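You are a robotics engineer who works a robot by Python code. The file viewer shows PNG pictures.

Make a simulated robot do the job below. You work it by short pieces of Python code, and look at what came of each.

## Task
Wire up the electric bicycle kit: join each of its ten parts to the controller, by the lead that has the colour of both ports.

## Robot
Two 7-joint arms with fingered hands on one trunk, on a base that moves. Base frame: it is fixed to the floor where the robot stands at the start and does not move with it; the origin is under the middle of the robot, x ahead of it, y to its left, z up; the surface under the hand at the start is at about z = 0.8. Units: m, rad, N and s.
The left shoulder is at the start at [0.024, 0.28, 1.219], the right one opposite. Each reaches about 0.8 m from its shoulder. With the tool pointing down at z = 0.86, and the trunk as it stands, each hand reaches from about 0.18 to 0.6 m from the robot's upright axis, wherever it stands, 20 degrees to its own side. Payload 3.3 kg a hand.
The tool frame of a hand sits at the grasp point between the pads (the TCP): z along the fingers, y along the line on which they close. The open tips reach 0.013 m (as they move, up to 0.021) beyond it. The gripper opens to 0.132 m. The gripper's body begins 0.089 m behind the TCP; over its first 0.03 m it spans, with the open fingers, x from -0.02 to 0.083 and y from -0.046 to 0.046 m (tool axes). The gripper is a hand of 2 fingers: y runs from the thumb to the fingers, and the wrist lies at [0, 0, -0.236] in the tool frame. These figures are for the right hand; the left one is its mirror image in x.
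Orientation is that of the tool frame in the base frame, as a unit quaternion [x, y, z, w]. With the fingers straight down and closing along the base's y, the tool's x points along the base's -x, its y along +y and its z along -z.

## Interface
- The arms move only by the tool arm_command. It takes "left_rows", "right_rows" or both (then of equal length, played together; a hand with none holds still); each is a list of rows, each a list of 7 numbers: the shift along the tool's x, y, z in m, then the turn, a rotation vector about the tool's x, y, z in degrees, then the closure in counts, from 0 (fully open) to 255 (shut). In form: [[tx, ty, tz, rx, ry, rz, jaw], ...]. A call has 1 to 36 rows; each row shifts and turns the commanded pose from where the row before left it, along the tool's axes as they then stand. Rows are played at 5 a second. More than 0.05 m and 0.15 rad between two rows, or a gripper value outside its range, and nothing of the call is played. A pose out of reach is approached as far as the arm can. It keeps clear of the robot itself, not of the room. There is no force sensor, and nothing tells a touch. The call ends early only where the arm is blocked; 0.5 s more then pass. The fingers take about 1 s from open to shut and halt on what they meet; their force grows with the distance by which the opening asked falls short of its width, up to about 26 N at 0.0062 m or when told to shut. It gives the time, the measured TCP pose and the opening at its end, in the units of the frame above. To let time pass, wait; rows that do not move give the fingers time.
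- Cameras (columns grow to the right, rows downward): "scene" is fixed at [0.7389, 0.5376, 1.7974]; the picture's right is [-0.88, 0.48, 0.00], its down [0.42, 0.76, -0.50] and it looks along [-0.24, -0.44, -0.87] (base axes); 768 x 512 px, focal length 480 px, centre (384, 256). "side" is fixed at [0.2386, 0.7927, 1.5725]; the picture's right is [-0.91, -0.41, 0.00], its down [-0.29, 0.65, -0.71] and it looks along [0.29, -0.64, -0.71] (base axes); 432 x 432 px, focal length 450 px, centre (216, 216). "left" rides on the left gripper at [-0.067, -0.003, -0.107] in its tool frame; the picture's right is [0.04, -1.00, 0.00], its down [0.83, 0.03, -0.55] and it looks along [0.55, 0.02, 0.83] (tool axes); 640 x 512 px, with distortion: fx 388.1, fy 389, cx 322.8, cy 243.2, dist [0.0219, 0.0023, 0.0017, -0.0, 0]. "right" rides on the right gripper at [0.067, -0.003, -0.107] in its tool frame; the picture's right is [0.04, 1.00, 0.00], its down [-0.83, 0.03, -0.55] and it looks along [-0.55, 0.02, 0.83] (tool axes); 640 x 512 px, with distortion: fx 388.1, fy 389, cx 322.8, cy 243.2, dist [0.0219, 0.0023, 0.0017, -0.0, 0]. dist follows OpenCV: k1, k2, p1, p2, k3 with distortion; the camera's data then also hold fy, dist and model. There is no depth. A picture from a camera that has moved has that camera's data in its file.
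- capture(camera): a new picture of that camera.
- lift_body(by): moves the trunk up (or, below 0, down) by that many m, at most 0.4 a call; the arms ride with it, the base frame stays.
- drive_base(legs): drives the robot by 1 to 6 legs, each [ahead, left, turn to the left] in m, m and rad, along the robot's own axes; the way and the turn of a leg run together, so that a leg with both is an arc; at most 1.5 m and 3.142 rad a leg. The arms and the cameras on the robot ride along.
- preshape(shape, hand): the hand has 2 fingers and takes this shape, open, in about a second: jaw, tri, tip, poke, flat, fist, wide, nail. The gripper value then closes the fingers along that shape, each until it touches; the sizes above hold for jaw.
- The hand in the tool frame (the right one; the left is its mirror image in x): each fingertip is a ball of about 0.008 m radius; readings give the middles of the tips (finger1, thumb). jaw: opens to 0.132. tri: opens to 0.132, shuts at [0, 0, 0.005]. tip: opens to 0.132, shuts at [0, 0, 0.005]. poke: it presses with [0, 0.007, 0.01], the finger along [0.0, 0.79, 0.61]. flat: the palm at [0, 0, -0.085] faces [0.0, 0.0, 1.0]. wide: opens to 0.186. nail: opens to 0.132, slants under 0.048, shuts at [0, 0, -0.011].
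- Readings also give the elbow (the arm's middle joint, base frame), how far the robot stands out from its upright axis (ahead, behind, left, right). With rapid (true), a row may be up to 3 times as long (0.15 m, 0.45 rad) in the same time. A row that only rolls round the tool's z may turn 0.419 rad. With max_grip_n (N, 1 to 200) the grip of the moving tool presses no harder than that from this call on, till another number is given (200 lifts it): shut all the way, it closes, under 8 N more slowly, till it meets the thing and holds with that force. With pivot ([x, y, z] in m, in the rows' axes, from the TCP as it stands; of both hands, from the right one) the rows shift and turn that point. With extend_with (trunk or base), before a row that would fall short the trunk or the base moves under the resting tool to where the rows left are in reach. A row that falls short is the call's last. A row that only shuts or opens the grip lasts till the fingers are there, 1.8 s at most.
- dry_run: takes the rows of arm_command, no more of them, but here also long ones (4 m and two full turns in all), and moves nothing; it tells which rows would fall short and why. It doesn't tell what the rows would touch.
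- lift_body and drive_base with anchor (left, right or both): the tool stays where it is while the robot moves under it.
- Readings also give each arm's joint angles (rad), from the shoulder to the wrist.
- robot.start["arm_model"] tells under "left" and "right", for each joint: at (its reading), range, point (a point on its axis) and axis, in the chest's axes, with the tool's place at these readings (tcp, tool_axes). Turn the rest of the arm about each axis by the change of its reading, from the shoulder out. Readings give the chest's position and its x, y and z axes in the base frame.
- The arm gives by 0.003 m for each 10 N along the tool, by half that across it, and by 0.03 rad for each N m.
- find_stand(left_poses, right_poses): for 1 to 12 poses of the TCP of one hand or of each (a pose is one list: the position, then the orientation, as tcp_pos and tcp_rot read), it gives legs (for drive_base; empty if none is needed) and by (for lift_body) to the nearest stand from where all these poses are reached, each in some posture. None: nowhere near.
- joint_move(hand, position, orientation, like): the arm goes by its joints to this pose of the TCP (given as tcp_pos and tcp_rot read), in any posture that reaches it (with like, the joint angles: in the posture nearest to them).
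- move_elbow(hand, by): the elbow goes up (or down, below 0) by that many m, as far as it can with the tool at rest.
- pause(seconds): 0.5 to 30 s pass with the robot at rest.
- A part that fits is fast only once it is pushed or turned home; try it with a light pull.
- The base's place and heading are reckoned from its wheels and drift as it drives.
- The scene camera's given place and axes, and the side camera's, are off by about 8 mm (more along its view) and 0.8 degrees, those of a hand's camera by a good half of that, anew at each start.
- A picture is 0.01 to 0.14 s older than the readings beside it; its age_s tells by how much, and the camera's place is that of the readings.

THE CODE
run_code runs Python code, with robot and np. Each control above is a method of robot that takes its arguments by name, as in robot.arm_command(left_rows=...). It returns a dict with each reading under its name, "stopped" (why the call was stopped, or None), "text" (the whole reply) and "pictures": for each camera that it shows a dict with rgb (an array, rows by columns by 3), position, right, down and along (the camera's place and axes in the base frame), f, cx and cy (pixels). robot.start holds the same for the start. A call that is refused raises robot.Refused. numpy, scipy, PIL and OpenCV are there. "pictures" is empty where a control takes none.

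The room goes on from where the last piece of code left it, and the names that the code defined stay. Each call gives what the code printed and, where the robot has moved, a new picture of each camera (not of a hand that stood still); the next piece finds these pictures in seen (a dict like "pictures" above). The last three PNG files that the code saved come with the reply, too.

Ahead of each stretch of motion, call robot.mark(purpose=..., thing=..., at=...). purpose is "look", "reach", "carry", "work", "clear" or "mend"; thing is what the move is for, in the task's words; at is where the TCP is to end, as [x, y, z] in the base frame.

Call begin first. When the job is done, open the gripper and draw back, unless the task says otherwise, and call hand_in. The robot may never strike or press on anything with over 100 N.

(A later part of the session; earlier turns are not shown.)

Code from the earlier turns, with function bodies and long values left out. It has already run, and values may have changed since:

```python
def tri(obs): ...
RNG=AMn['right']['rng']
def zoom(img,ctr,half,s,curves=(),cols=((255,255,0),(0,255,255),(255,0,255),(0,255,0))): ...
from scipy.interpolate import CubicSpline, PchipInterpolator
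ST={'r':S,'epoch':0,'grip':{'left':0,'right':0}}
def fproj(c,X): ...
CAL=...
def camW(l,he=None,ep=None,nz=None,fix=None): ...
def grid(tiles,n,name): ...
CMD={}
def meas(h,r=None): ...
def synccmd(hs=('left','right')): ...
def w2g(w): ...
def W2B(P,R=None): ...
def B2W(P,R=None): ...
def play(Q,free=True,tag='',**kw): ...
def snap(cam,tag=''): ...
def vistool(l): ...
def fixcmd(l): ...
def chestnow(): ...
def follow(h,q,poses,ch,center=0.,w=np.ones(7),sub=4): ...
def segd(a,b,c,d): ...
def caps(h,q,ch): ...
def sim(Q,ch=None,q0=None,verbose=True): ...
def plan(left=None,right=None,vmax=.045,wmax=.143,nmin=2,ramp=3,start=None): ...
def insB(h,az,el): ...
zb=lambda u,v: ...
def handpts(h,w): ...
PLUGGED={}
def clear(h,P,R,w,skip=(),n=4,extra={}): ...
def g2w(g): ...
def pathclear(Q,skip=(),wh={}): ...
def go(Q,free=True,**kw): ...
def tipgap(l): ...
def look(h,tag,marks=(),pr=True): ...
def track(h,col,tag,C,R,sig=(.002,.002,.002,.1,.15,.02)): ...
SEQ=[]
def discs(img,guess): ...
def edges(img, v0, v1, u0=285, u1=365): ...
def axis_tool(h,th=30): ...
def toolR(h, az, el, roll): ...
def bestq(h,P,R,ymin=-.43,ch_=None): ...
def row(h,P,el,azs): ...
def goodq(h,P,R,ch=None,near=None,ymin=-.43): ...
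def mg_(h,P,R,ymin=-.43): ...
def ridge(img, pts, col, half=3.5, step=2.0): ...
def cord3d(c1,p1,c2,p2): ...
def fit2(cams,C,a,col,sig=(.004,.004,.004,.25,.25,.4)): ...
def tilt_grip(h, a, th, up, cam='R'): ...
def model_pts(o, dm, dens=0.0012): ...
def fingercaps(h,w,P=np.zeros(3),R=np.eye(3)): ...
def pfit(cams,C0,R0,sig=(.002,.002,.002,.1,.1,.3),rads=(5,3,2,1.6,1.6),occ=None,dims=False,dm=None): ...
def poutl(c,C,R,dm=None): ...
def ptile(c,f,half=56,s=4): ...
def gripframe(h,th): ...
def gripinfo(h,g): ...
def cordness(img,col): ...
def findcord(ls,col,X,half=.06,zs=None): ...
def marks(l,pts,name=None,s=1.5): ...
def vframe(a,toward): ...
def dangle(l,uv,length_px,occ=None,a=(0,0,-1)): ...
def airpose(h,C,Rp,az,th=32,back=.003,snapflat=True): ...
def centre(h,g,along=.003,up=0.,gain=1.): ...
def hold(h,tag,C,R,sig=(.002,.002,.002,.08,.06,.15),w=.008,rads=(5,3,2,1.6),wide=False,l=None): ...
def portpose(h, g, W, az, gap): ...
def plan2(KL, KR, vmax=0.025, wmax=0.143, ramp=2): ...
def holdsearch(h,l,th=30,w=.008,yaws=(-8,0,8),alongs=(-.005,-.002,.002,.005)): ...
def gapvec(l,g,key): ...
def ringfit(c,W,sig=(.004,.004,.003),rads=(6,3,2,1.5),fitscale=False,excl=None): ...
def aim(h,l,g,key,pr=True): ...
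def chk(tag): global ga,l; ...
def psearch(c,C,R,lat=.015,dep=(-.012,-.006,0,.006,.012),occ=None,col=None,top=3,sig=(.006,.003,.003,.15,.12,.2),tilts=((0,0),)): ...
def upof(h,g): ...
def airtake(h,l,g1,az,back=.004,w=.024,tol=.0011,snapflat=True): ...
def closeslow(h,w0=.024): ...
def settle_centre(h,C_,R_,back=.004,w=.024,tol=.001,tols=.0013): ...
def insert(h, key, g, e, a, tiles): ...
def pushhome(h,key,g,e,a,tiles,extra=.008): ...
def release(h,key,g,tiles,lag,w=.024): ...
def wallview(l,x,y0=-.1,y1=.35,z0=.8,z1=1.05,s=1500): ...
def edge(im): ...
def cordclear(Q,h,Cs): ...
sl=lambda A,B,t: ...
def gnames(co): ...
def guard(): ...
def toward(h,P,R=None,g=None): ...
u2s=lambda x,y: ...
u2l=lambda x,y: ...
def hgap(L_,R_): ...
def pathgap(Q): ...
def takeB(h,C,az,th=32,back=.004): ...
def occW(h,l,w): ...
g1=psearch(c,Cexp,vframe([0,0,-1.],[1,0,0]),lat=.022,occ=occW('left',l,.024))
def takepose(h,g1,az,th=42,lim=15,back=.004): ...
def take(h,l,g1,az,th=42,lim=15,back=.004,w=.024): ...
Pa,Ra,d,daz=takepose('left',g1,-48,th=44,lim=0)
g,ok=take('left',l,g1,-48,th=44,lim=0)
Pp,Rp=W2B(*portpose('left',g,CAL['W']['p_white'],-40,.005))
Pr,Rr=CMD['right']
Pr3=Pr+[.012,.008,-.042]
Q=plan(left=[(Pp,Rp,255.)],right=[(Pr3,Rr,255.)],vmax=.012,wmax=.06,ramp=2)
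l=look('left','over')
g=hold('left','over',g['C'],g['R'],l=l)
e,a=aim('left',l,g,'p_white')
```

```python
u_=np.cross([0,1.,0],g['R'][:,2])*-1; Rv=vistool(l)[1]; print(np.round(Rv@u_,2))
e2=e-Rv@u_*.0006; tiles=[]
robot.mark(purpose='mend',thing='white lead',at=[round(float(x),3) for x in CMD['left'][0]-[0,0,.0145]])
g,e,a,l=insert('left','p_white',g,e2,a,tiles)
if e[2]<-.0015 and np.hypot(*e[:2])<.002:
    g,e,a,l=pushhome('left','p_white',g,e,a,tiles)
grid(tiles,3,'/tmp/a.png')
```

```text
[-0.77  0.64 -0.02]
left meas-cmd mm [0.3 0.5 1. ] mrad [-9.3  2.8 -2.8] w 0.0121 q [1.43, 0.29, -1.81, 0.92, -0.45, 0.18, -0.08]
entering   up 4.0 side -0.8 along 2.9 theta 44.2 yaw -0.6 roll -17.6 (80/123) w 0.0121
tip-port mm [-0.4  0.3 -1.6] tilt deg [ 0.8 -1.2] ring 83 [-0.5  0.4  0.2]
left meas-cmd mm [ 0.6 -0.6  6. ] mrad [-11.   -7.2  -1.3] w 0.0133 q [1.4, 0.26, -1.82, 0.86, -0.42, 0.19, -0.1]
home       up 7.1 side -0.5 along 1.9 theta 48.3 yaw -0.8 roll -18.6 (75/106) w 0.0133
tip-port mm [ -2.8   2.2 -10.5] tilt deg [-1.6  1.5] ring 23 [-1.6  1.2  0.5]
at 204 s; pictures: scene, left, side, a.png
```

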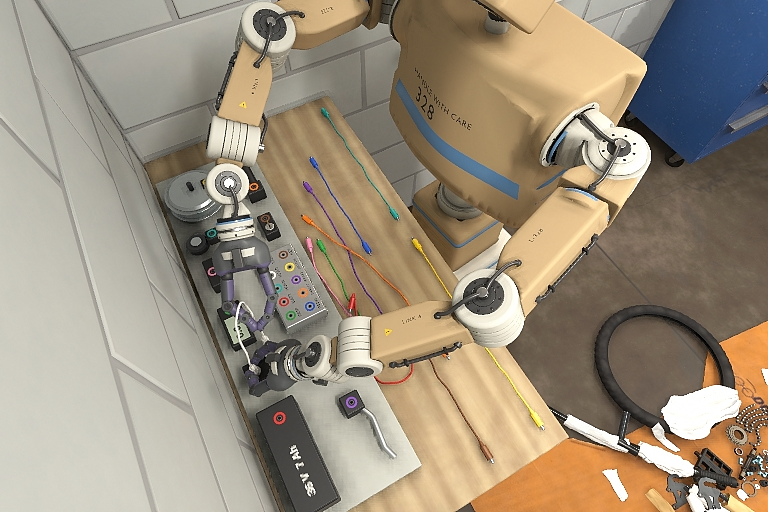

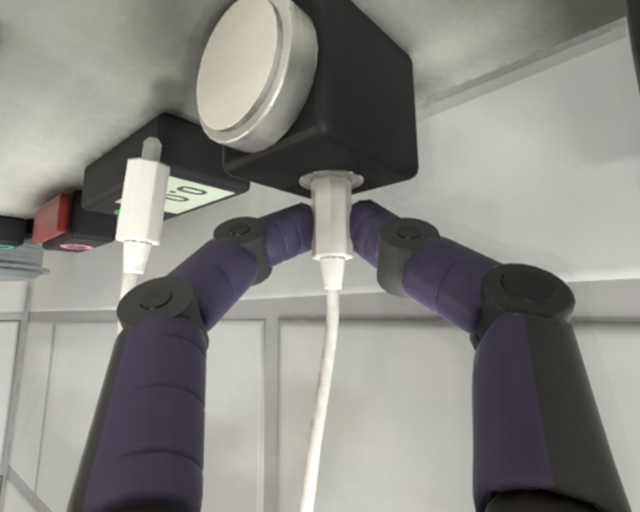

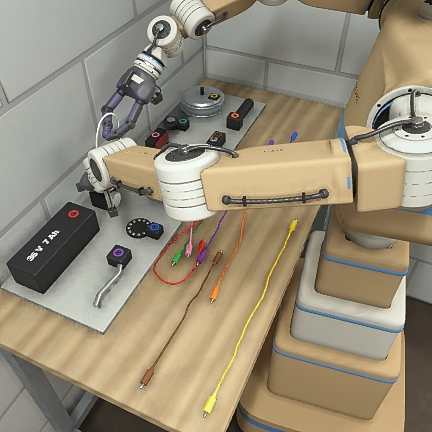

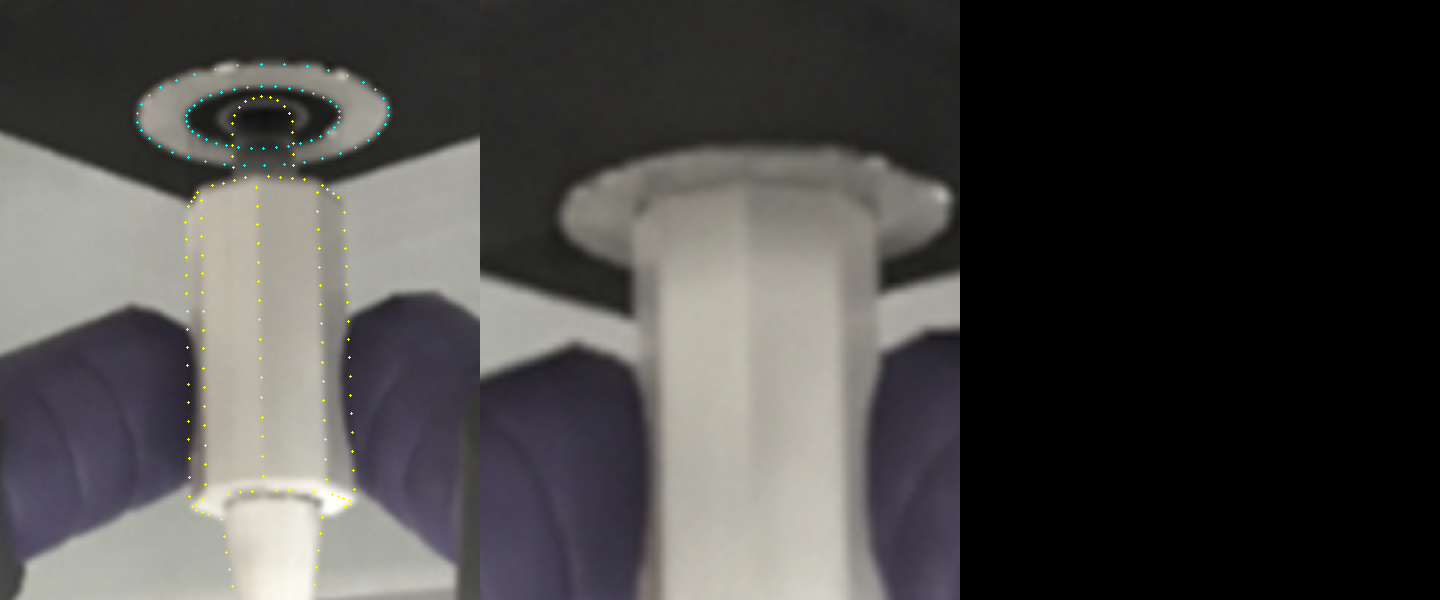

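```python
lag=meas('left')[0]-CMD['left'][0]; print(np.round(lag*1e3,1)); tiles=[zoom(l['c']['rgb'],(325,195),(40,50),6)]
g,e,l=release('left','p_white',g,tiles,lag,w=.026); print(PLUGGED)
l=look('left','let go'); tiles.append(zoom(l['c']['rgb'],(325,195),(40,50),6)); grid(tiles,3,'/tmp/a.png')
```

```text
[ 0.6 -0.6  6. ]
left meas-cmd mm [ 0.6 -0.4 -1.1] mrad [-6.9  0.8  1.3] w 0.0133 q [1.4, 0.27, -1.82, 0.88, -0.44, 0.18, -0.1]
pulled     up 4.1 side -0.6 along 1.8 theta 45.9 yaw -1.7 roll -19.0 (82/116) w 0.0133
tip-port mm [ -0.7   0.2 -10.5] tilt deg [0.2 0.9] ring 28 [-2.   1.3 -0.3]
left meas-cmd mm [-0.5 -0.1  0.9] mrad [-6.7  4.6 -1.7] w 0.0262 q [1.4, 0.27, -1.82, 0.88, -0.44, 0.18, -0.1]
{'p_white': 1}
left marks [] [] err 0 nz [0. 0. 0. 0. 0. 0.]
at 206 s; pictures: scene, left, side, a.png
```

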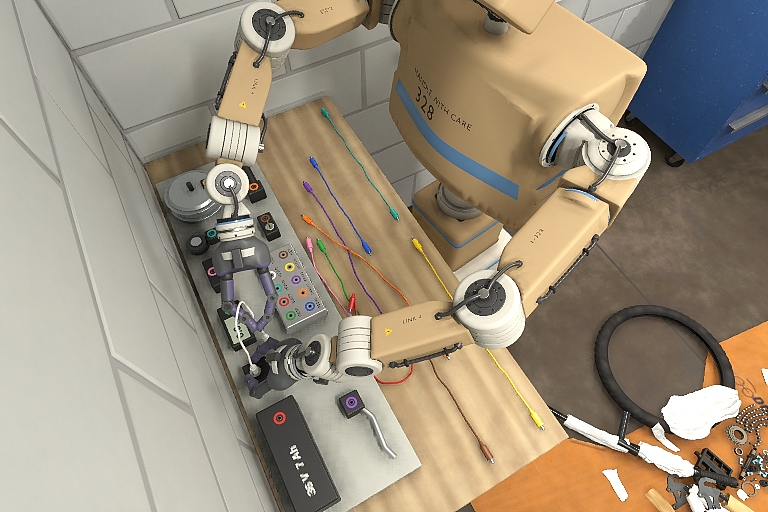

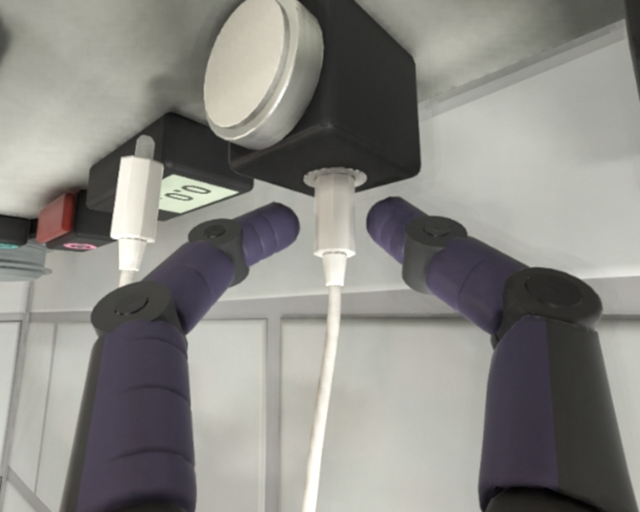

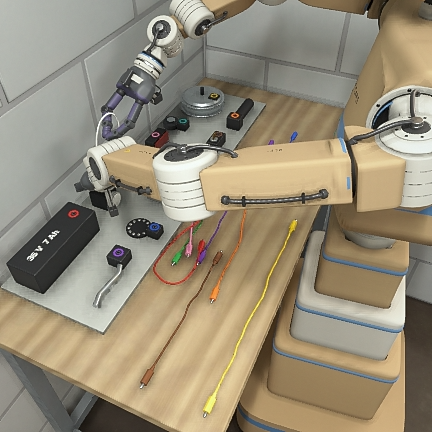

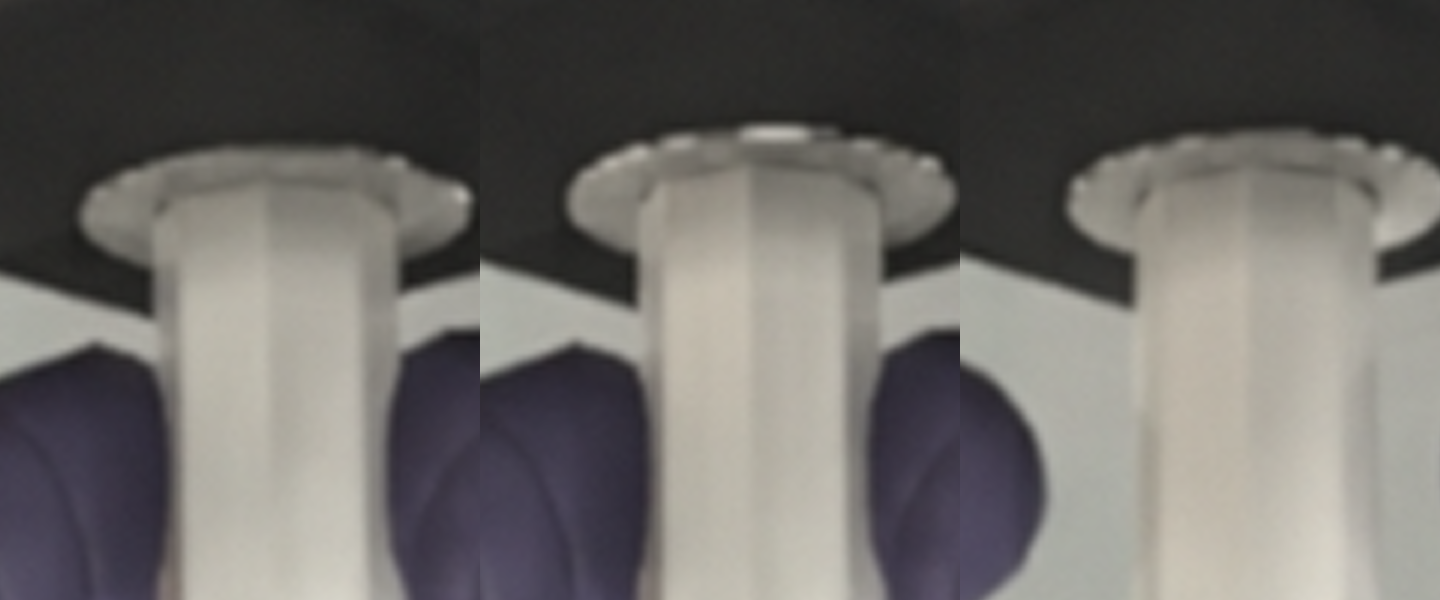

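```python
l=look('left','second',pr=False); ls=snap('scene'); lr=snap('right'); c=camW(l); oc=occW('left',l,.026)
g1=dangle(l,(138,197),86,occ=oc); print(np.round(g1['C'],4),np.round(g1['R'][:,2],2),g1['good'],g1['n'])
for az in(-25,-40,-55):
    Pa,Ra,d,daz=takepose('left',g1,az,th=42,lim=0); print(az,round(daz),hgap((Pa,Ra,.024),(*CMD['right'],0)),clear('left',Pa,Ra,.024,n=3),np.round(goodq('left',Pa,Ra),1))
grid([ptile(c,g1,64,4),lr['c']['rgb'][:,64:576],zoom(ls['c']['rgb'],(255,335),51.2,5,[fproj(camW(ls),g1['C'])])],3,'/tmp/a.png')
```

```text
[0.7779 0.1298 0.8652] [ 0.02  0.08 -1.  ] 85 144
-25 8 (35.2, 'wrist', 'fmid') [(4.1, 'head', 'tnail'), (22.1, 'ctrl', 'fknuck'), (30.6, 'disp', 'fnail')] [ 1.1  0.2 -1.1  1.2 -0.8 -0.7 -0.2]
-40 -22 (28.7, 'wrist', 'fknuck') [(6.6, 'head', 'tball'), (19.5, 'ctrl', 'fknuck'), (26.3, 'p_white', 'tknuck')] [ 1.2  0.3 -1.4  1.1 -0.8 -0.3 -0.3]
-55 -7 (24.2, 'wrist', 'fknuck') [(8.9, 'head', 'tball'), (12.5, 'p_white.cord', 'tmid'), (17.1, 'p_white.rel', 'tlink')] [ 1.4  0.2 -1.6  0.9 -0.7  0.1 -0.4]
at 206 s; pictures: a.png
```

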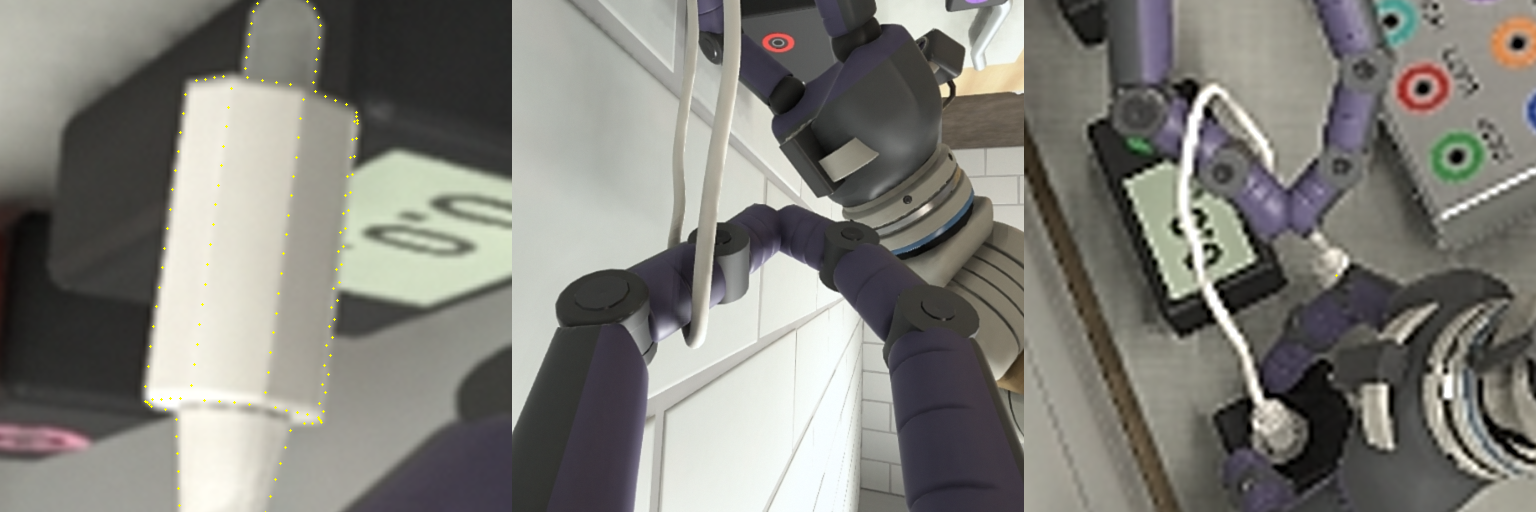

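```python
synccmd(('left',)); Pa,Ra,d,daz=takepose('left',g1,-57,th=42,lim=0); P,R=CMD['left']; f=R[:,2]*[1,1,0]; f/=np.linalg.norm(f)
KL=[(P-f*.022+[0,0,.004],R,w2g(.026)),(Pa-d*.04+[.012,.012,.008],sl(R,Ra,.75),w2g(.024)),(Pa-d*.032+[0,0,.004],Ra,w2g(.024))]
Q=plan(left=KL,vmax=.018,ramp=1); sim(Q); pathclear(Q); pathgap(Q)
Cs=g1['C']+np.linspace(-.02,.15,40)[:,None]*[0,0,1]; cordclear(Q,'left',Cs)
robot.mark(purpose='mend',thing='white lead',at=[round(float(x),3) for x in Pa])
r=go(Q)
l=look('left','dangle'); c=camW(l); g1=psearch(c,g1['C'],g1['R'],lat=.012,occ=occW('left',l,.024)); print(np.round(g1['C'],4),np.round(g1['R'][:,2],2),g1['good'],g1['n'],takepose('left',g1,-57)[3])
ls=snap('scene'); grid([ptile(c,g1,50,5),ptile(camW(ls),g1,25,10)],2,'/tmp/a.png')
```

```text
left rows 6 err 0.0000 margin 0.70 (row 0 q2) end [1.48, 0.34, -1.84, 1.1, -0.58, 0.2, -0.29] elbow y 0.38..0.40 zmin 1.16
arm gap min 0.032 at row 5, end 0.032
left least clearance ((6.1, 'p_white', 'fball'), 0) end (8.3, 'head', 'tnail')
hand gap ((50.8, 'wrist', 'fknuck'), 5) end (50.8, 'wrist', 'fknuck')
left cord clearance (25.2, 0, 'fknuck') end (29.0, 5, 'tball')
left meas-cmd mm [-0.7 -0.9 -0.2] mrad [ 0.7 -1.3  4.9] w 0.0249 q [1.52, 0.35, -1.94, 1.16, -0.5, 0.2, -0.2]
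left marks ['c_yellow', 'c_orange', 'c_blue', 'c_teal', 'c_red', 'c_green'] [] err 0.55 nz [-1.  -0.6  1.1  2.5 -0.2  2.7]
[0.7771 0.1302 0.8652] [ 0.01  0.09 -1.  ] 89 134 -3.5400066968884687
at 208 s; pictures: scene, left, side, a.png
```

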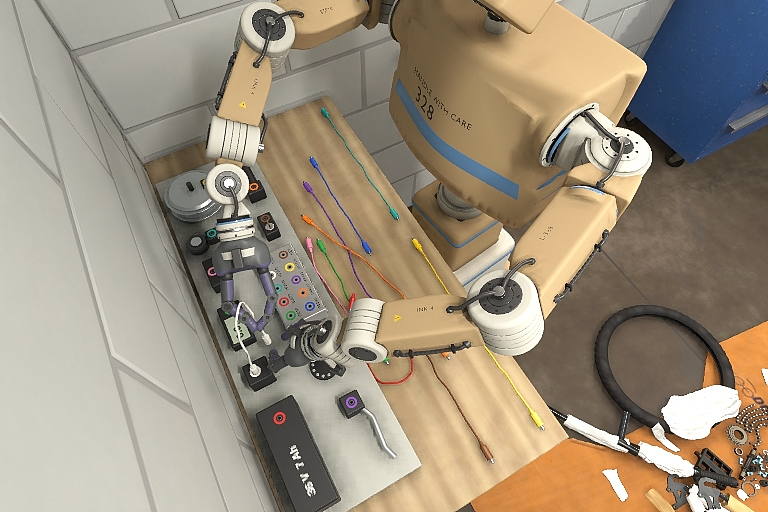

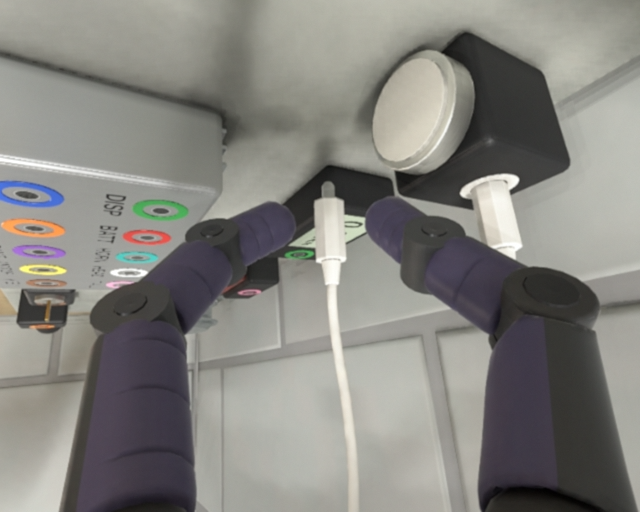

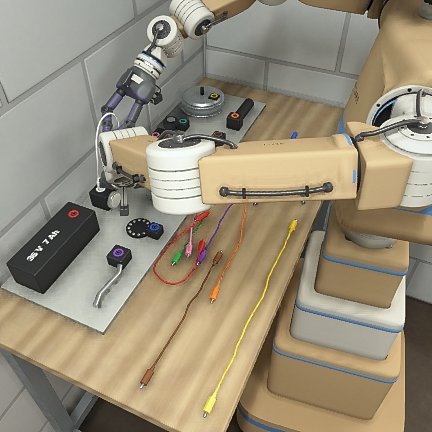

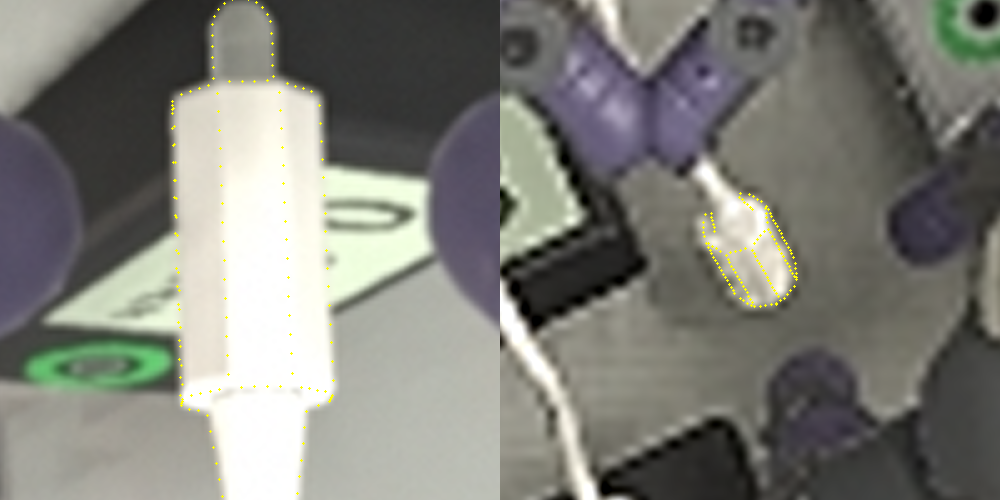

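```python
g,ok=take('left',l,g1,-57,th=44,lim=5); print(ok); grid(SEQ,4,'/tmp/a.png')
```

```text
left vis-cmd mm [-0.1  0.7 -1.3] mrad [ 1.7 -1.6  0.5]
left meas-cmd mm [ 0.9 -0.9  0.4] mrad [ 1.3  0.8 -5.4] w 0.0249 q [1.49, 0.2, -1.96, 0.91, -0.49, 0.36, -0.26]
around     up -0.5 side 0.5 along 4.3 theta 43.6 yaw 0.0 roll -1.4 (92/123) w 0.0249
left meas-cmd mm [ 1.  -0.9  0.3] mrad [ 4.8 -0.5 -3.2] w 0.0142 q [1.49, 0.2, -1.96, 0.91, -0.49, 0.36, -0.26]
shut       up 1.1 side -1.2 along 3.2 theta 43.0 yaw 0.5 roll -0.9 (83/112) w 0.0142
True
at 210 s; pictures: scene, left, side, a.png
```

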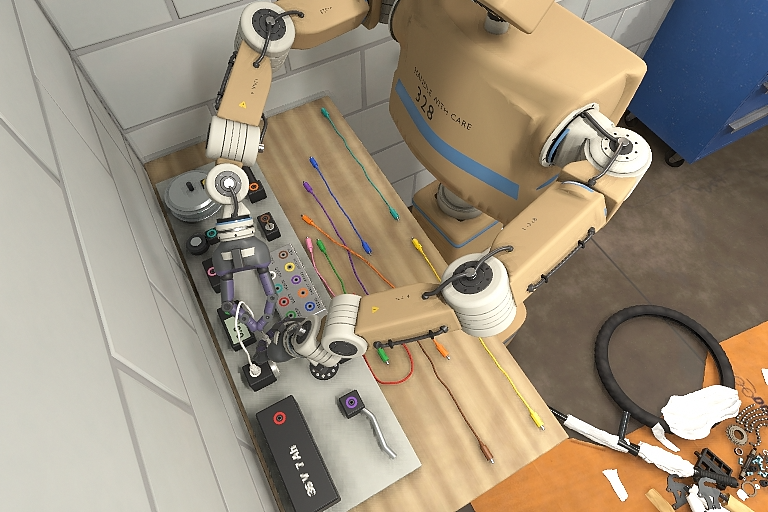

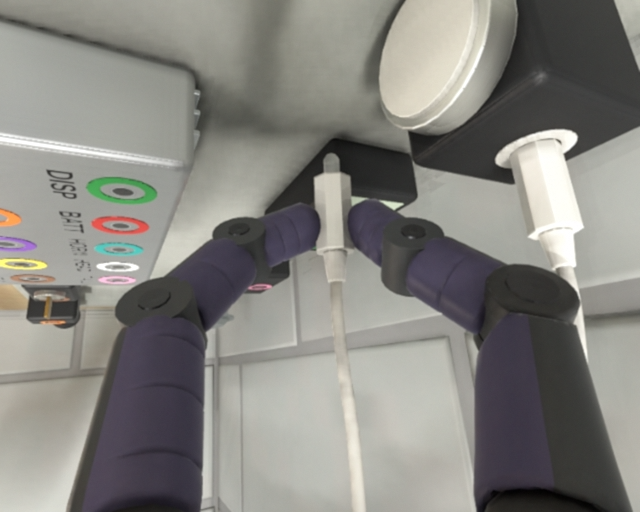

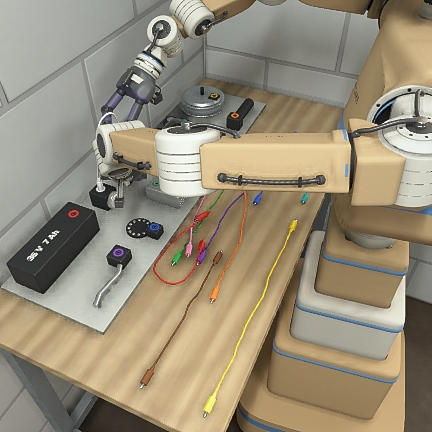

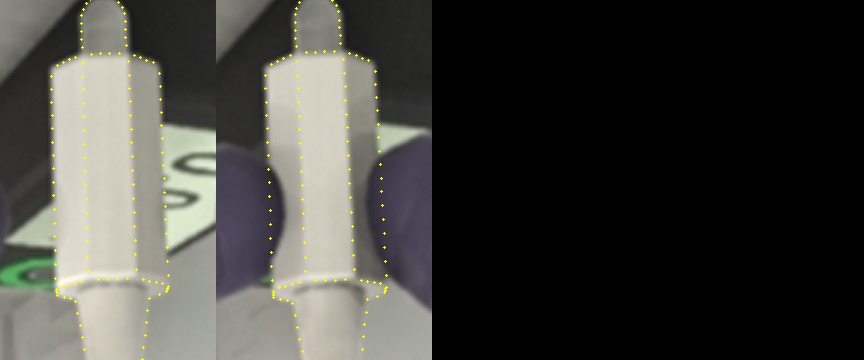

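```python
r=robot.capture(camera='left'); print({k:v for k,v in r.items() if k in('left_width','left_fingertips','t')}, list(r.keys())[:8])
SEQ.clear(); g=hold('left','again',g['C'],g['R'])
ls=snap('scene'); ld=snap('side'); lr=snap('right')
grid([zoom(ls['c']['rgb'],(255,325),51.2,5),lr['c']['rgb'][:,64:576],zoom(ld['c']['rgb'],(115,135),51.2,5)],3,'/tmp/a.png')
Pr,Rr=CMD['right']; print(np.round(Pr,3),np.round(Rr,2))
```

```text
{} ['stopped', 'text', 'taken', 'pictures']
again      up 1.3 side -1.2 along 3.1 theta 42.8 yaw 0.5 roll -1.0 (78/111) w 0.0142
[0.778 0.163 1.021] [[-0.18 -0.96  0.23]
 [-0.59  0.29  0.75]
 [-0.79 -0.   -0.62]]
at 210 s; pictures: a.png
```

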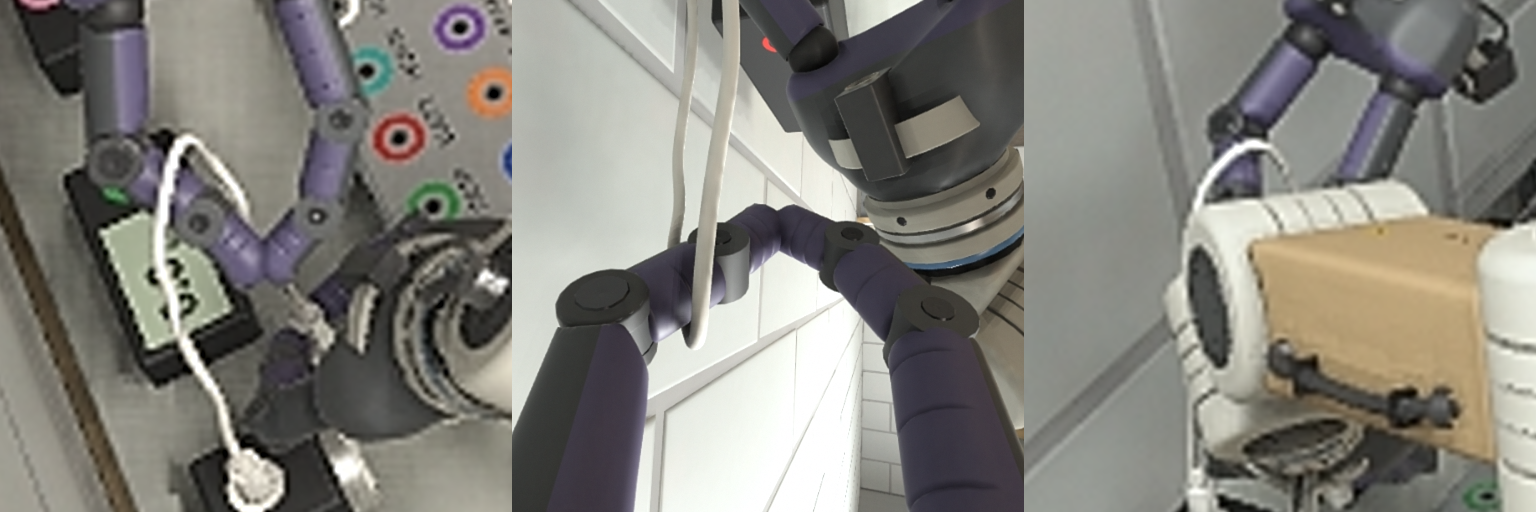

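```python
lr=look('right','loop',pr=False); cr_=camW(lr); cs_=camW(ls); cd_=camW(ld); cl_=camW(look('left','loop',pr=False))
zs=lambda p:[(203.8+x/5,273.8+y/5) for x,y in p]; zr_=lambda p:[(x-448,y) for x,y in p]
ps=ridge(cs_['rgb'],zs([(235,445),(205,385),(172,310),(161,245),(170,180),(187,141),(220,170),(245,212)]),'white',half=1.5,step=1.5)
pin_=ridge(cr_['rgb'],zr_([(732,5),(722,100),(708,200),(700,280),(696,340)]),'white',half=8,step=6); pout=ridge(cr_['rgb'],zr_([(693,5),(682,100),(680,180),(676,240)]),'white',half=6,step=6)
k=int(np.argmin(ps[:,1])); A=cord3d(cr_,pout[::4],cs_,ps[:k]); B=cord3d(cr_,pin_[::4],cs_,ps[k:]); print(np.round(A,3)); print(np.round(B,3))
print(tri([(cs_,zs([(187,141)])[0]),(cd_,(63.8+(1255-1024)/5,83.8+146/5))]))
```

```text
[[0.817 0.175 0.93 ]
 [0.815 0.17  0.943]
 [0.816 0.166 0.954]
 [0.815 0.165 0.964]
 [0.815 0.165 0.973]
 [0.814 0.168 0.981]
 [0.813 0.169 0.99 ]
 [0.812 0.168 0.999]
 [0.811 0.166 1.008]
 [0.809 0.162 1.017]]
[[0.778 0.123 0.972]
 [0.778 0.124 0.978]
 [0.778 0.124 0.984]
 [0.778 0.119 0.991]
 [0.778 0.118 0.997]
 [0.779 0.117 1.002]
 [0.779 0.117 1.008]
 [0.78  0.117 1.013]
 [0.78  0.117 1.018]
 [0.781 0.118 1.023]
 [0.781 0.12  1.028]]
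(array([0.78302046, 0.13464634, 1.05263034]), [array([-0.2,  1.5]), array([ 1. , -0.7])])
at 210 s; pictures: none, as the robot has not moved
```

```python
def poly(pts,n=80):
    pts=np.array(pts,float); d=np.r_[0,np.cumsum(np.linalg.norm(np.diff(pts,axis=0),axis=1))]; return PchipInterpolator(d,pts)(np.linspace(0,d[-1],n))
Cs=poly([(.823,.177,.89),(.815,.166,.96),(.811,.166,1.008),(.799,.152,1.042),(.785,.133,1.05),(.781,.119,1.025),(.778,.123,.97),(.777,.13,.887)])
Pr,Rr=CMD['right']; Rw=insB('right',45,45); Pw=np.array([.64,-.17,1.02])
KR=[(Pr+[.003,-.018,-.003],Rr,w2g(.035)),(Pr+[0,-.05,-.002],Rr,w2g(.075)),(Pr+[-.012,-.095,.004],Rr,w2g(.08))]
Q1=plan(right=KR,vmax=.016,ramp=1); sim(Q1); pathclear(Q1); pathgap(Q1); cordclear(Q1,'right',Cs)
def rigid(h,key,az,th,others,w=.02,back=.004):
    P,R=takeB(h,CAL['W'][key]+[0,0,.013],az,th,back); hp,nm=handpts(h,w); X=P+hp[:,:3]@R.T; o=[]
    for k in others:
        W=CAL['W'][k]; rr=np.hypot(*(X-W)[:,:2].T); z=X[:,2]-W[2]
        for rad,top,n in((.0065,.026,'body'),(.0038,.035,'rel')):
            d=np.hypot(np.maximum(rr-rad,0),np.maximum(z-top,0))+np.minimum(np.maximum(rr-rad,z-top),0)-hp[:,3]; o.append((round(float(d.min())*1e3,1),k,n,nm[d.argmin()]))
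    return min(o)
for h,s_ in(('left',-1),('right',1)):
    for th in(25,32,42,50):
        print(h,th,[(az*s_,rigid(h,'c_teal',az*s_,th,['c_white','c_red'],back=.006)[0]) for az in(-10,0,10,20,30,45,55,65,75)])
```

```text
right rows 7 err 0.0000 margin 0.42 (row 0 q2) end [1.77, 0.35, -1.98, 1.34, -0.33, 0.26, 0.11] elbow y -0.31..-0.22 zmin 1.25
arm gap min 0.016 at row 0, end 0.074
right least clearance ((53.0, 'wall', 'tmid'), 2) end (63.6, 'wall', 'tmid')
hand gap ((27.4, 'wrist', 'fnail'), 0) end (82.3, 'palm', 'fnail')
right cord clearance (8.2, 0, 'tnail') end (60.3, 6, 'fball')
left 25 [(10, -8.0), (0, -7.0), (-10, -3.1), (-20, -5.3), (-30, -4.1), (-45, 2.2), (-55, 7.0), (-65, 11.5), (-75, 16.1)]
left 32 [(10, -8.9), (0, -5.5), (-10, -3.5), (-20, -5.4), (-30, -5.6), (-45, 0.5), (-55, 4.8), (-65, 9.4), (-75, 14.3)]
left 42 [(10, -8.4), (0, -3.3), (-10, -3.0), (-20, -5.0), (-30, -7.1), (-45, -2.5), (-55, 1.8), (-65, 6.8), (-75, 12.0)]
left 50 [(10, -7.2), (0, -2.3), (-10, -2.1), (-20, -5.7), (-30, -7.8), (-45, -5.0), (-55, -0.2), (-65, 5.2), (-75, 10.6)]
right 25 [(-10, -7.9), (0, -6.9), (10, -3.3), (20, -5.4), (30, -4.3), (45, 2.1), (55, 6.9), (65, 11.3), (75, 16.0)]
right 32 [(-10, -8.7), (0, -5.4), (10, -3.6), (20, -5.5), (30, -5.7), (45, 0.3), (55, 4.7), (65, 9.3), (75, 14.2)]
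right 42 [(-10, -8.3), (0, -3.2), (10, -3.2), (20, -5.1), (30, -7.3), (45, -2.6), (55, 1.7), (65, 6.7), (75, 11.9)]
right 50 [(-10, -7.2), (0, -2.2), (10, -2.2), (20, -5.8), (30, -7.9), (45, -5.1), (55, -0.3), (65, 5.1), (75, 10.5)]
at 210 s; pictures: none, as the robot has not moved
```

```python
robot.mark(purpose='clear',thing='white lead',at=[round(float(x),3) for x in KR[-1][0]])
r=go(Q1)
SEQ.clear(); l=look('left','free'); g=hold('left','free',g['C'],g['R'],l=l)
Pp,Rp=W2B(*portpose('left',g,CAL['W']['c_white'],-50,.005)); print(np.round(Pp,3),np.round(goodq('left',Pp,Rp),2),clear('left',Pp,Rp,.012))
```

```text
right meas-cmd mm [-1.3 -0.8  0.8] mrad [-3.8  0.1 -0.8] w 0.0784 q [1.85, 0.32, -2.13, 1.38, -0.2, 0.26, 0.21]
left marks ['c_yellow', 'c_pink', 'c_white', 'c_red', 'c_green'] [] err 0.17 nz [ 0.3 -0.4  0.8 -0.5 -0.   1.6]
free       up 1.3 side -1.2 along 3.2 theta 42.6 yaw 0.3 roll -0.9 (78/106) w 0.0141
[ 0.713 -0.008  0.886] [ 1.22  0.11 -1.42  1.26 -0.75 -0.36 -0.2 ] [(21.2, 'ctrl', 'fnail'), (63.1, 'plate', 'fnail'), (73.1, 'table', 'fnail'), (75.0, 'disp', 'tnail')]
at 212 s; pictures: scene, right, side
```

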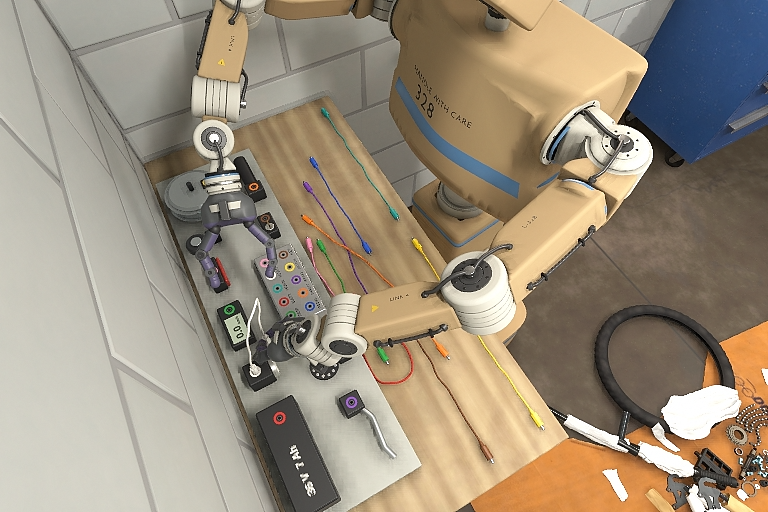

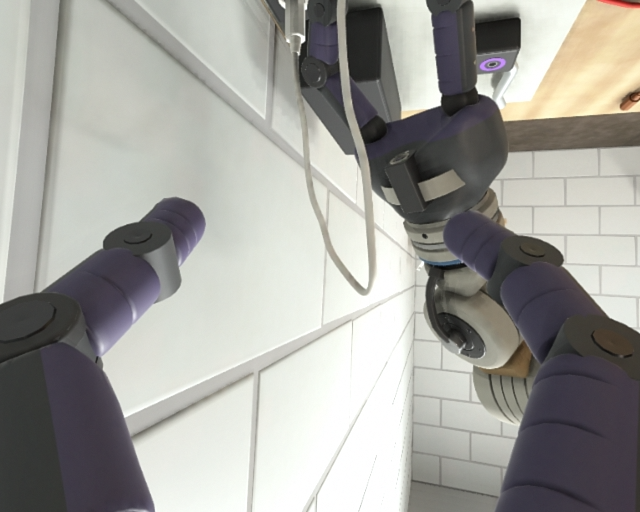

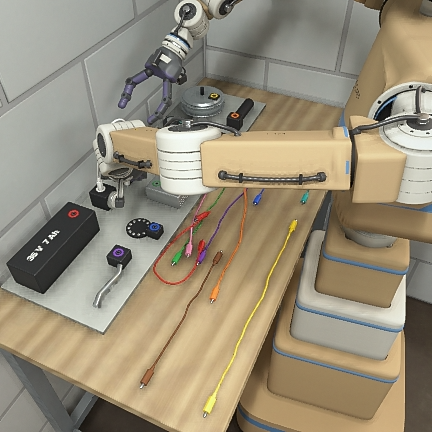

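```python
fixcmd(l); P,R=CMD['left']; Pr,Rr=CMD['right']; Rw=insB('right',50,45); Pw=np.array([.60,-.13,1.0])
KL=[(P+[-.010,-.02,.024],sl(R,Rp,.2),255.),(Pp+[.012,.03,.012],sl(R,Rp,.8),255.),(Pp,Rp,255.)]
KR=[(Pr+[-.025,-.06,.008],sl(Rr,Rw,.25),w2g(.07)),(Pw+[.04,.02,.015],sl(Rr,Rw,.8),w2g(.055)),(Pw,Rw,w2g(.05))]
Q=plan2(KL,KR,vmax=.028,wmax=.08); sim(Q); pathclear(Q,wh={'left':.012}); pathgap(Q)
robot.mark(purpose='mend',thing='white lead',at=[round(float(x),3) for x in Pp-[0,0,.0145]])
r=go(Q); SEQ.clear()
l=look('left','over'); g=hold('left','over',g['C'],g['R'],l=l); e,a=aim('left',l,g,'c_white'); grid([g['tile']],1,'/tmp/a.png')
```

```text
left vis-cmd mm [ 0.8 -1.6 -0.1] mrad [ 5.  -1.1 -4.5]
left rows 12 err 0.0000 margin 0.50 (row 11 q2) end [1.38, 0.1, -1.72, 1.29, -0.6, -0.24, 0.02] elbow y 0.32..0.36 zmin 1.16
right rows 12 err 0.0017 margin 0.00 (row 11 q4) end [1.9, 1.07, -1.98, 2.51, -0.7, -0.48, 0.5] elbow y -0.50..-0.32 zmin 1.26
arm gap min 0.080 at row 0, end 0.119
left least clearance ((12.8, 'p_white.cord', 'tmid'), 0) end (21.2, 'ctrl', 'fnail')
right least clearance ((68.0, 'wall', 'tmid'), 0) end (123.4, 'key', 'tnail')
hand gap ((84.8, 'palm', 'fnail'), 0) end (125.0, 'palm', 'fnail')
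STOPPED stopped in row 11 (right hand): the arm was blocked; the commanded pose is now the measured one
out the tool's z of: [2.618, -3.316]
trunk travel left (down, up): [-0.504, 0.256]
robot x, y, heading: [0.2114, -0.0001, 0.131]
stands out: [0.559, 0.301, 0.369, 0.577]
chest position: [0.2178, -0.0012, 1.2221]
chest axes: [[0.9904, 0.1361, -0.0229], [-0.1361, 0.9907, 0.0004], [0.0227, 0.0027, 0.9997]]
stopped in row 11 (right hand): the arm was blocked; the commanded pose is now the measured one
left marks ['c_brown', 'c_yellow', 'c_purple', 'c_pink', 'c_white', 'c_teal', 'c_red', 'p_green'] [] err 0.71 nz [ 1.2 -0.3  2.   0.3  0.7 -1.3]
over       up 1.1 side -1.1 along 3.3 theta 41.8 yaw 0.1 roll -0.7 (79/104) w 0.0141
tip-port mm [13.8 34.4 16.7] tilt deg [0.7 0.4] ring 118 [-0.1 -0.2  0.2]
at 215 s; pictures: scene, right, left, side, a.png
```

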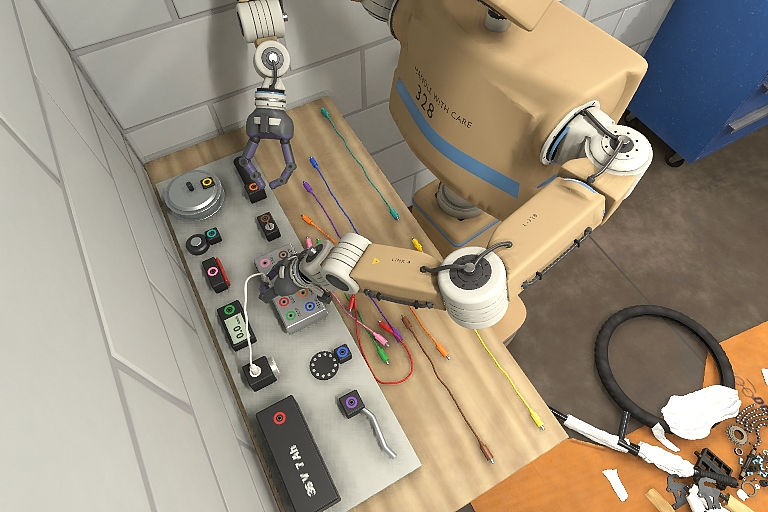

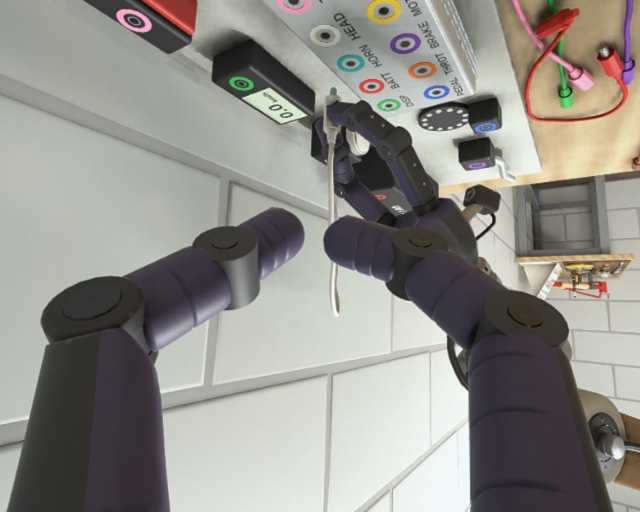

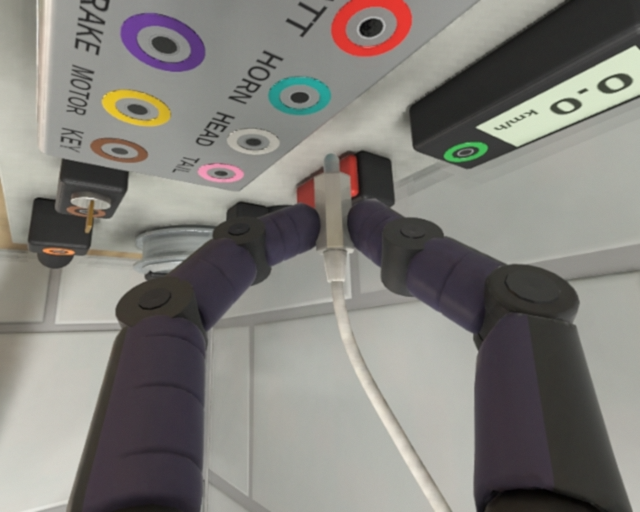

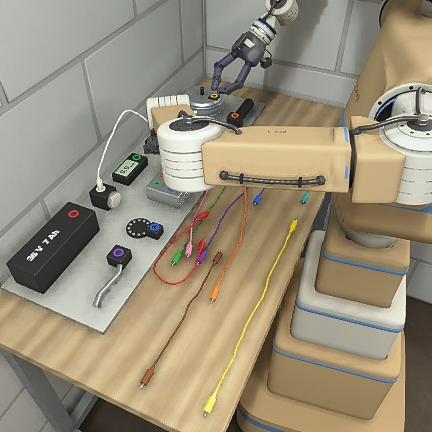

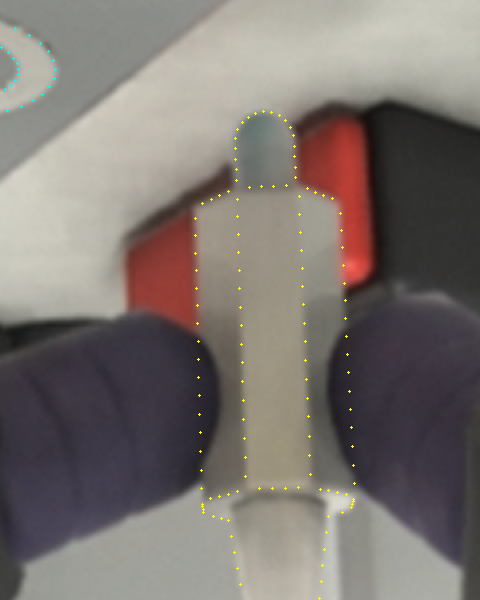

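```python
print(ST['r']['text'][:1400])
print([np.round(x,3) for x in CMD['right']],[np.round(x,3) for x in meas('right')])
```

```text
t: 214.8
left_tcp_pos: [0.7261, 0.0251, 0.8979]
left_tcp_rot: [0.836, -0.416, 0.325, 0.152]
left_width: 0.0141
left_shape: jaw
left_fingertips: [[-0.0001, 0.0101, 0.0026], [-0.0003, -0.013, 0.0027]]
left_joint angles: [1.478, 0.166, -1.81, 1.311, -0.559, -0.108, 0.035]
left_elbow: [0.4798, 0.3382, 1.1856]
right_tcp_pos: [0.6442, -0.1058, 1.0158]
right_tcp_rot: [-0.427, 0.813, 0.184, 0.35]
right_width: 0.0292
right_shape: jaw
right_fingertips: [[-0.0001, 0.0095, -0.0013], [-0.0002, -0.0162, 0.0013]]
right_joint angles: [2.059, 0.965, -2.164, 2.318, -0.501, -0.281, 0.363]
right_elbow: [0.4714, -0.4798, 1.2921]
left joints allow a turn about the tool's z of: [3.491, -4.189]
right joints allow a turn about the tool's z of: [2.618, -3.316]
trunk travel left (down, up): [-0.504, 0.256]
robot x, y, heading: [0.2114, -0.0001, 0.131]
stands out: [0.559, 0.301, 0.369, 0.577]
chest position: [0.2178, -0.0012, 1.2221]
chest axes: [[0.9904, 0.1361, -0.0229], [-0.1361, 0.9907, 0.0004], [0.0227, 0.0027, 0.9997]]
stopped in row 11 (right hand): the arm was blocked; the commanded pose is now the measured one
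[array([ 0.6 , -0.13,  1.  ]), array([[-0.455, -0.766,  0.455],
       [-0.542,  0.643,  0.542],
       [-0.707, -0.   , -0.707]])] [array([ 0.644, -0.106,  1.016]), array([[-0.39 , -0.823,  0.412],
       [-0.566,  0.567,  0.598],
       [-0.726,  0.   , -0.687]])]
at 215 s; pictures: none, as the robot has not moved
```

```python
def safe(Q,skip=(),wh={},mingap=8.,minclear=None,ymin=-.43,pr=True):
    ch=chestnow(); n=len(next(iter(Q.values()))); F={}; bad=[]; txt=[]
    for h in('left','right'):
        q=np.array(ST['r'][h+'_joint angles'])
        F[h]=follow(h,q,Q[h],ch,.15) if h in Q else np.tile(np.r_[q,0,0,0,0],(n,1))
        if h in Q:
            o=F[h]; m=np.minimum(o[:,:7]-RNG[:,0],RNG[:,1]-o[:,:7]); y0=ST['r'][h+'_elbow'][1]
            cl=min((clear(h,*B2W(P,R),max(g2w(g),wh.get(h,0)),skip,1)[0],i) for i,(P,R,g) in enumerate(Q[h]))
            txt.append('%s n%d margin %.2f(q%d) end %s elbow y %.2f..%.2f z>%.2f clear %s'%(h,n,m.min(),m.min(0).argmin()+1,np.round(o[-1,:7],2).tolist(),o[:,9].min(),o[:,9].max(),o[:,10].min(),cl))
            if o[:,7].max()>.001: bad.append(h+' reach')
            if m.min()<.04: bad.append(h+' joint limit')
            if o[:,9].min()<min(ymin,y0-.003): bad.append(h+' elbow at wall')
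            if o[:,10].min()<.9: bad.append(h+' elbow low')
            if minclear is not None and cl[0][0]<minclear: bad.append(h+' clearance')
    g=[min(segd(a,b,c,d)-r1-r2 for i1,(a,b,r1) in enumerate(caps('left',F['left'][i,:7],ch)) for i2,(c,d,r2) in enumerate(caps('right',F['right'][i,:7],ch)) if min(i1,i2)<2 or i1==i2==2) for i in range(n)]
    f=lambda h,i:(Q[h][i][0],Q[h][i][1],g2w(Q[h][i][2])) if h in Q else (*CMD[h],g2w(ST['grip'][h]))
    hg=min((hgap(f('left',i),f('right',i)),i) for i in range(n)); txt.append('arm gap %.3f hand gap %s'%(min(g),hg))
    if min(g)<.02: bad.append('arm gap')
    if hg[0][0]<mingap: bad.append('hand gap')
    if pr or bad: print('\n'.join(txt))
    if bad: print('UNSAFE',bad)
    return not bad
class Halt(Exception): pass
def run(Q,free=True,minclear=2.,**kw):
    if not safe(Q,minclear=minclear,**kw): raise Halt('not played')
    r=play(Q,free)
    if r['stopped']: synccmd(); raise Halt(r['stopped'])
    return r
def mk(purpose,thing,P): robot.mark(purpose=purpose,thing=thing,at=[round(float(x),3) for x in P])
synccmd(); fixcmd(l); Pp,Rp=W2B(*portpose('left',g,CAL['W']['c_white'],-50,.005))
mk('mend','white lead',Pp-[0,0,.0145]); r=run(plan(left=[(Pp+[.002,.006,.005],Rp,255.),(Pp,Rp,255.)],vmax=.014,ramp=1),wh={'left':.012}); SEQ.clear()
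l=look('left','over'); g=hold('left','over',g['C'],g['R'],l=l); e,a=aim('left',l,g,'c_white'); tiles=[g['tile']]
if np.hypot(*e[:2])<.004 and g['good']>60:
    g,e,a,l=insert('left','c_white',g,e,a,tiles)
    if e[2]<-.0012 and np.hypot(*e[:2])<.002: g,e,a,l=pushhome('left','c_white',g,e,a,tiles)
grid(tiles,3,'/tmp/a.png')
```

```text
left vis-cmd mm [-0.   1.3  0.2] mrad [ 1.1  2.2 -2.4]
left n4 margin 0.49(q2) end [1.41, 0.08, -1.75, 1.28, -0.6, -0.21, 0.06] elbow y 0.31..0.33 z>1.17 clear ((21.3, 'ctrl', 'fnail'), 3)
arm gap 0.157 hand gap ((95.0, 'palm', 'fnail'), 3)
left meas-cmd mm [1.7 1.  1.5] mrad [-2.4 -4.4  7. ] w 0.0141 q [1.44, 0.09, -1.8, 1.31, -0.57, -0.22, 0.11]
left marks ['c_brown', 'c_yellow', 'c_pink', 'c_white', 'c_teal', 'p_green'] [] err 0.7 nz [ 0.7 -0.1  0.1 -0.  -0.2 -2. ]
over       up -0.7 side -1.2 along 3.6 theta 44.5 yaw 0.2 roll -0.0 (68/106) w 0.0141
tip-port mm [1.9 0.4 4.5] tilt deg [-1.6  1.9] ring 113 [-0.5  0.3  0.5]
left meas-cmd mm [1.5 0.2 0.6] mrad [-1.2 -2.2  3.5] w 0.0141 q [1.42, 0.08, -1.8, 1.3, -0.55, -0.22, 0.09]
entering   up -1.4 side -1.0 along 3.5 theta 45.3 yaw 1.4 roll -0.4 (75/105) w 0.0141
tip-port mm [ 0.8 -0.7 -1.9] tilt deg [-3.   1.7] ring 95 [-0.4  0.1  0.5]
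left meas-cmd mm [ 2.5 -0.5  6.4] mrad [-8.3 -8.7  1.8] w 0.0145 q [1.4, 0.08, -1.81, 1.28, -0.52, -0.23, 0.07]
home       up 1.7 side -1.1 along 3.5 theta 51.4 yaw 0.8 roll 0.8 (47/86) w 0.0145
tip-port mm [ -3.5   4.  -10.4] tilt deg [-6.1  6.3] ring 13 [-1.5  0.5  0.9]
at 219 s; pictures: scene, right, left, side, a.png
```

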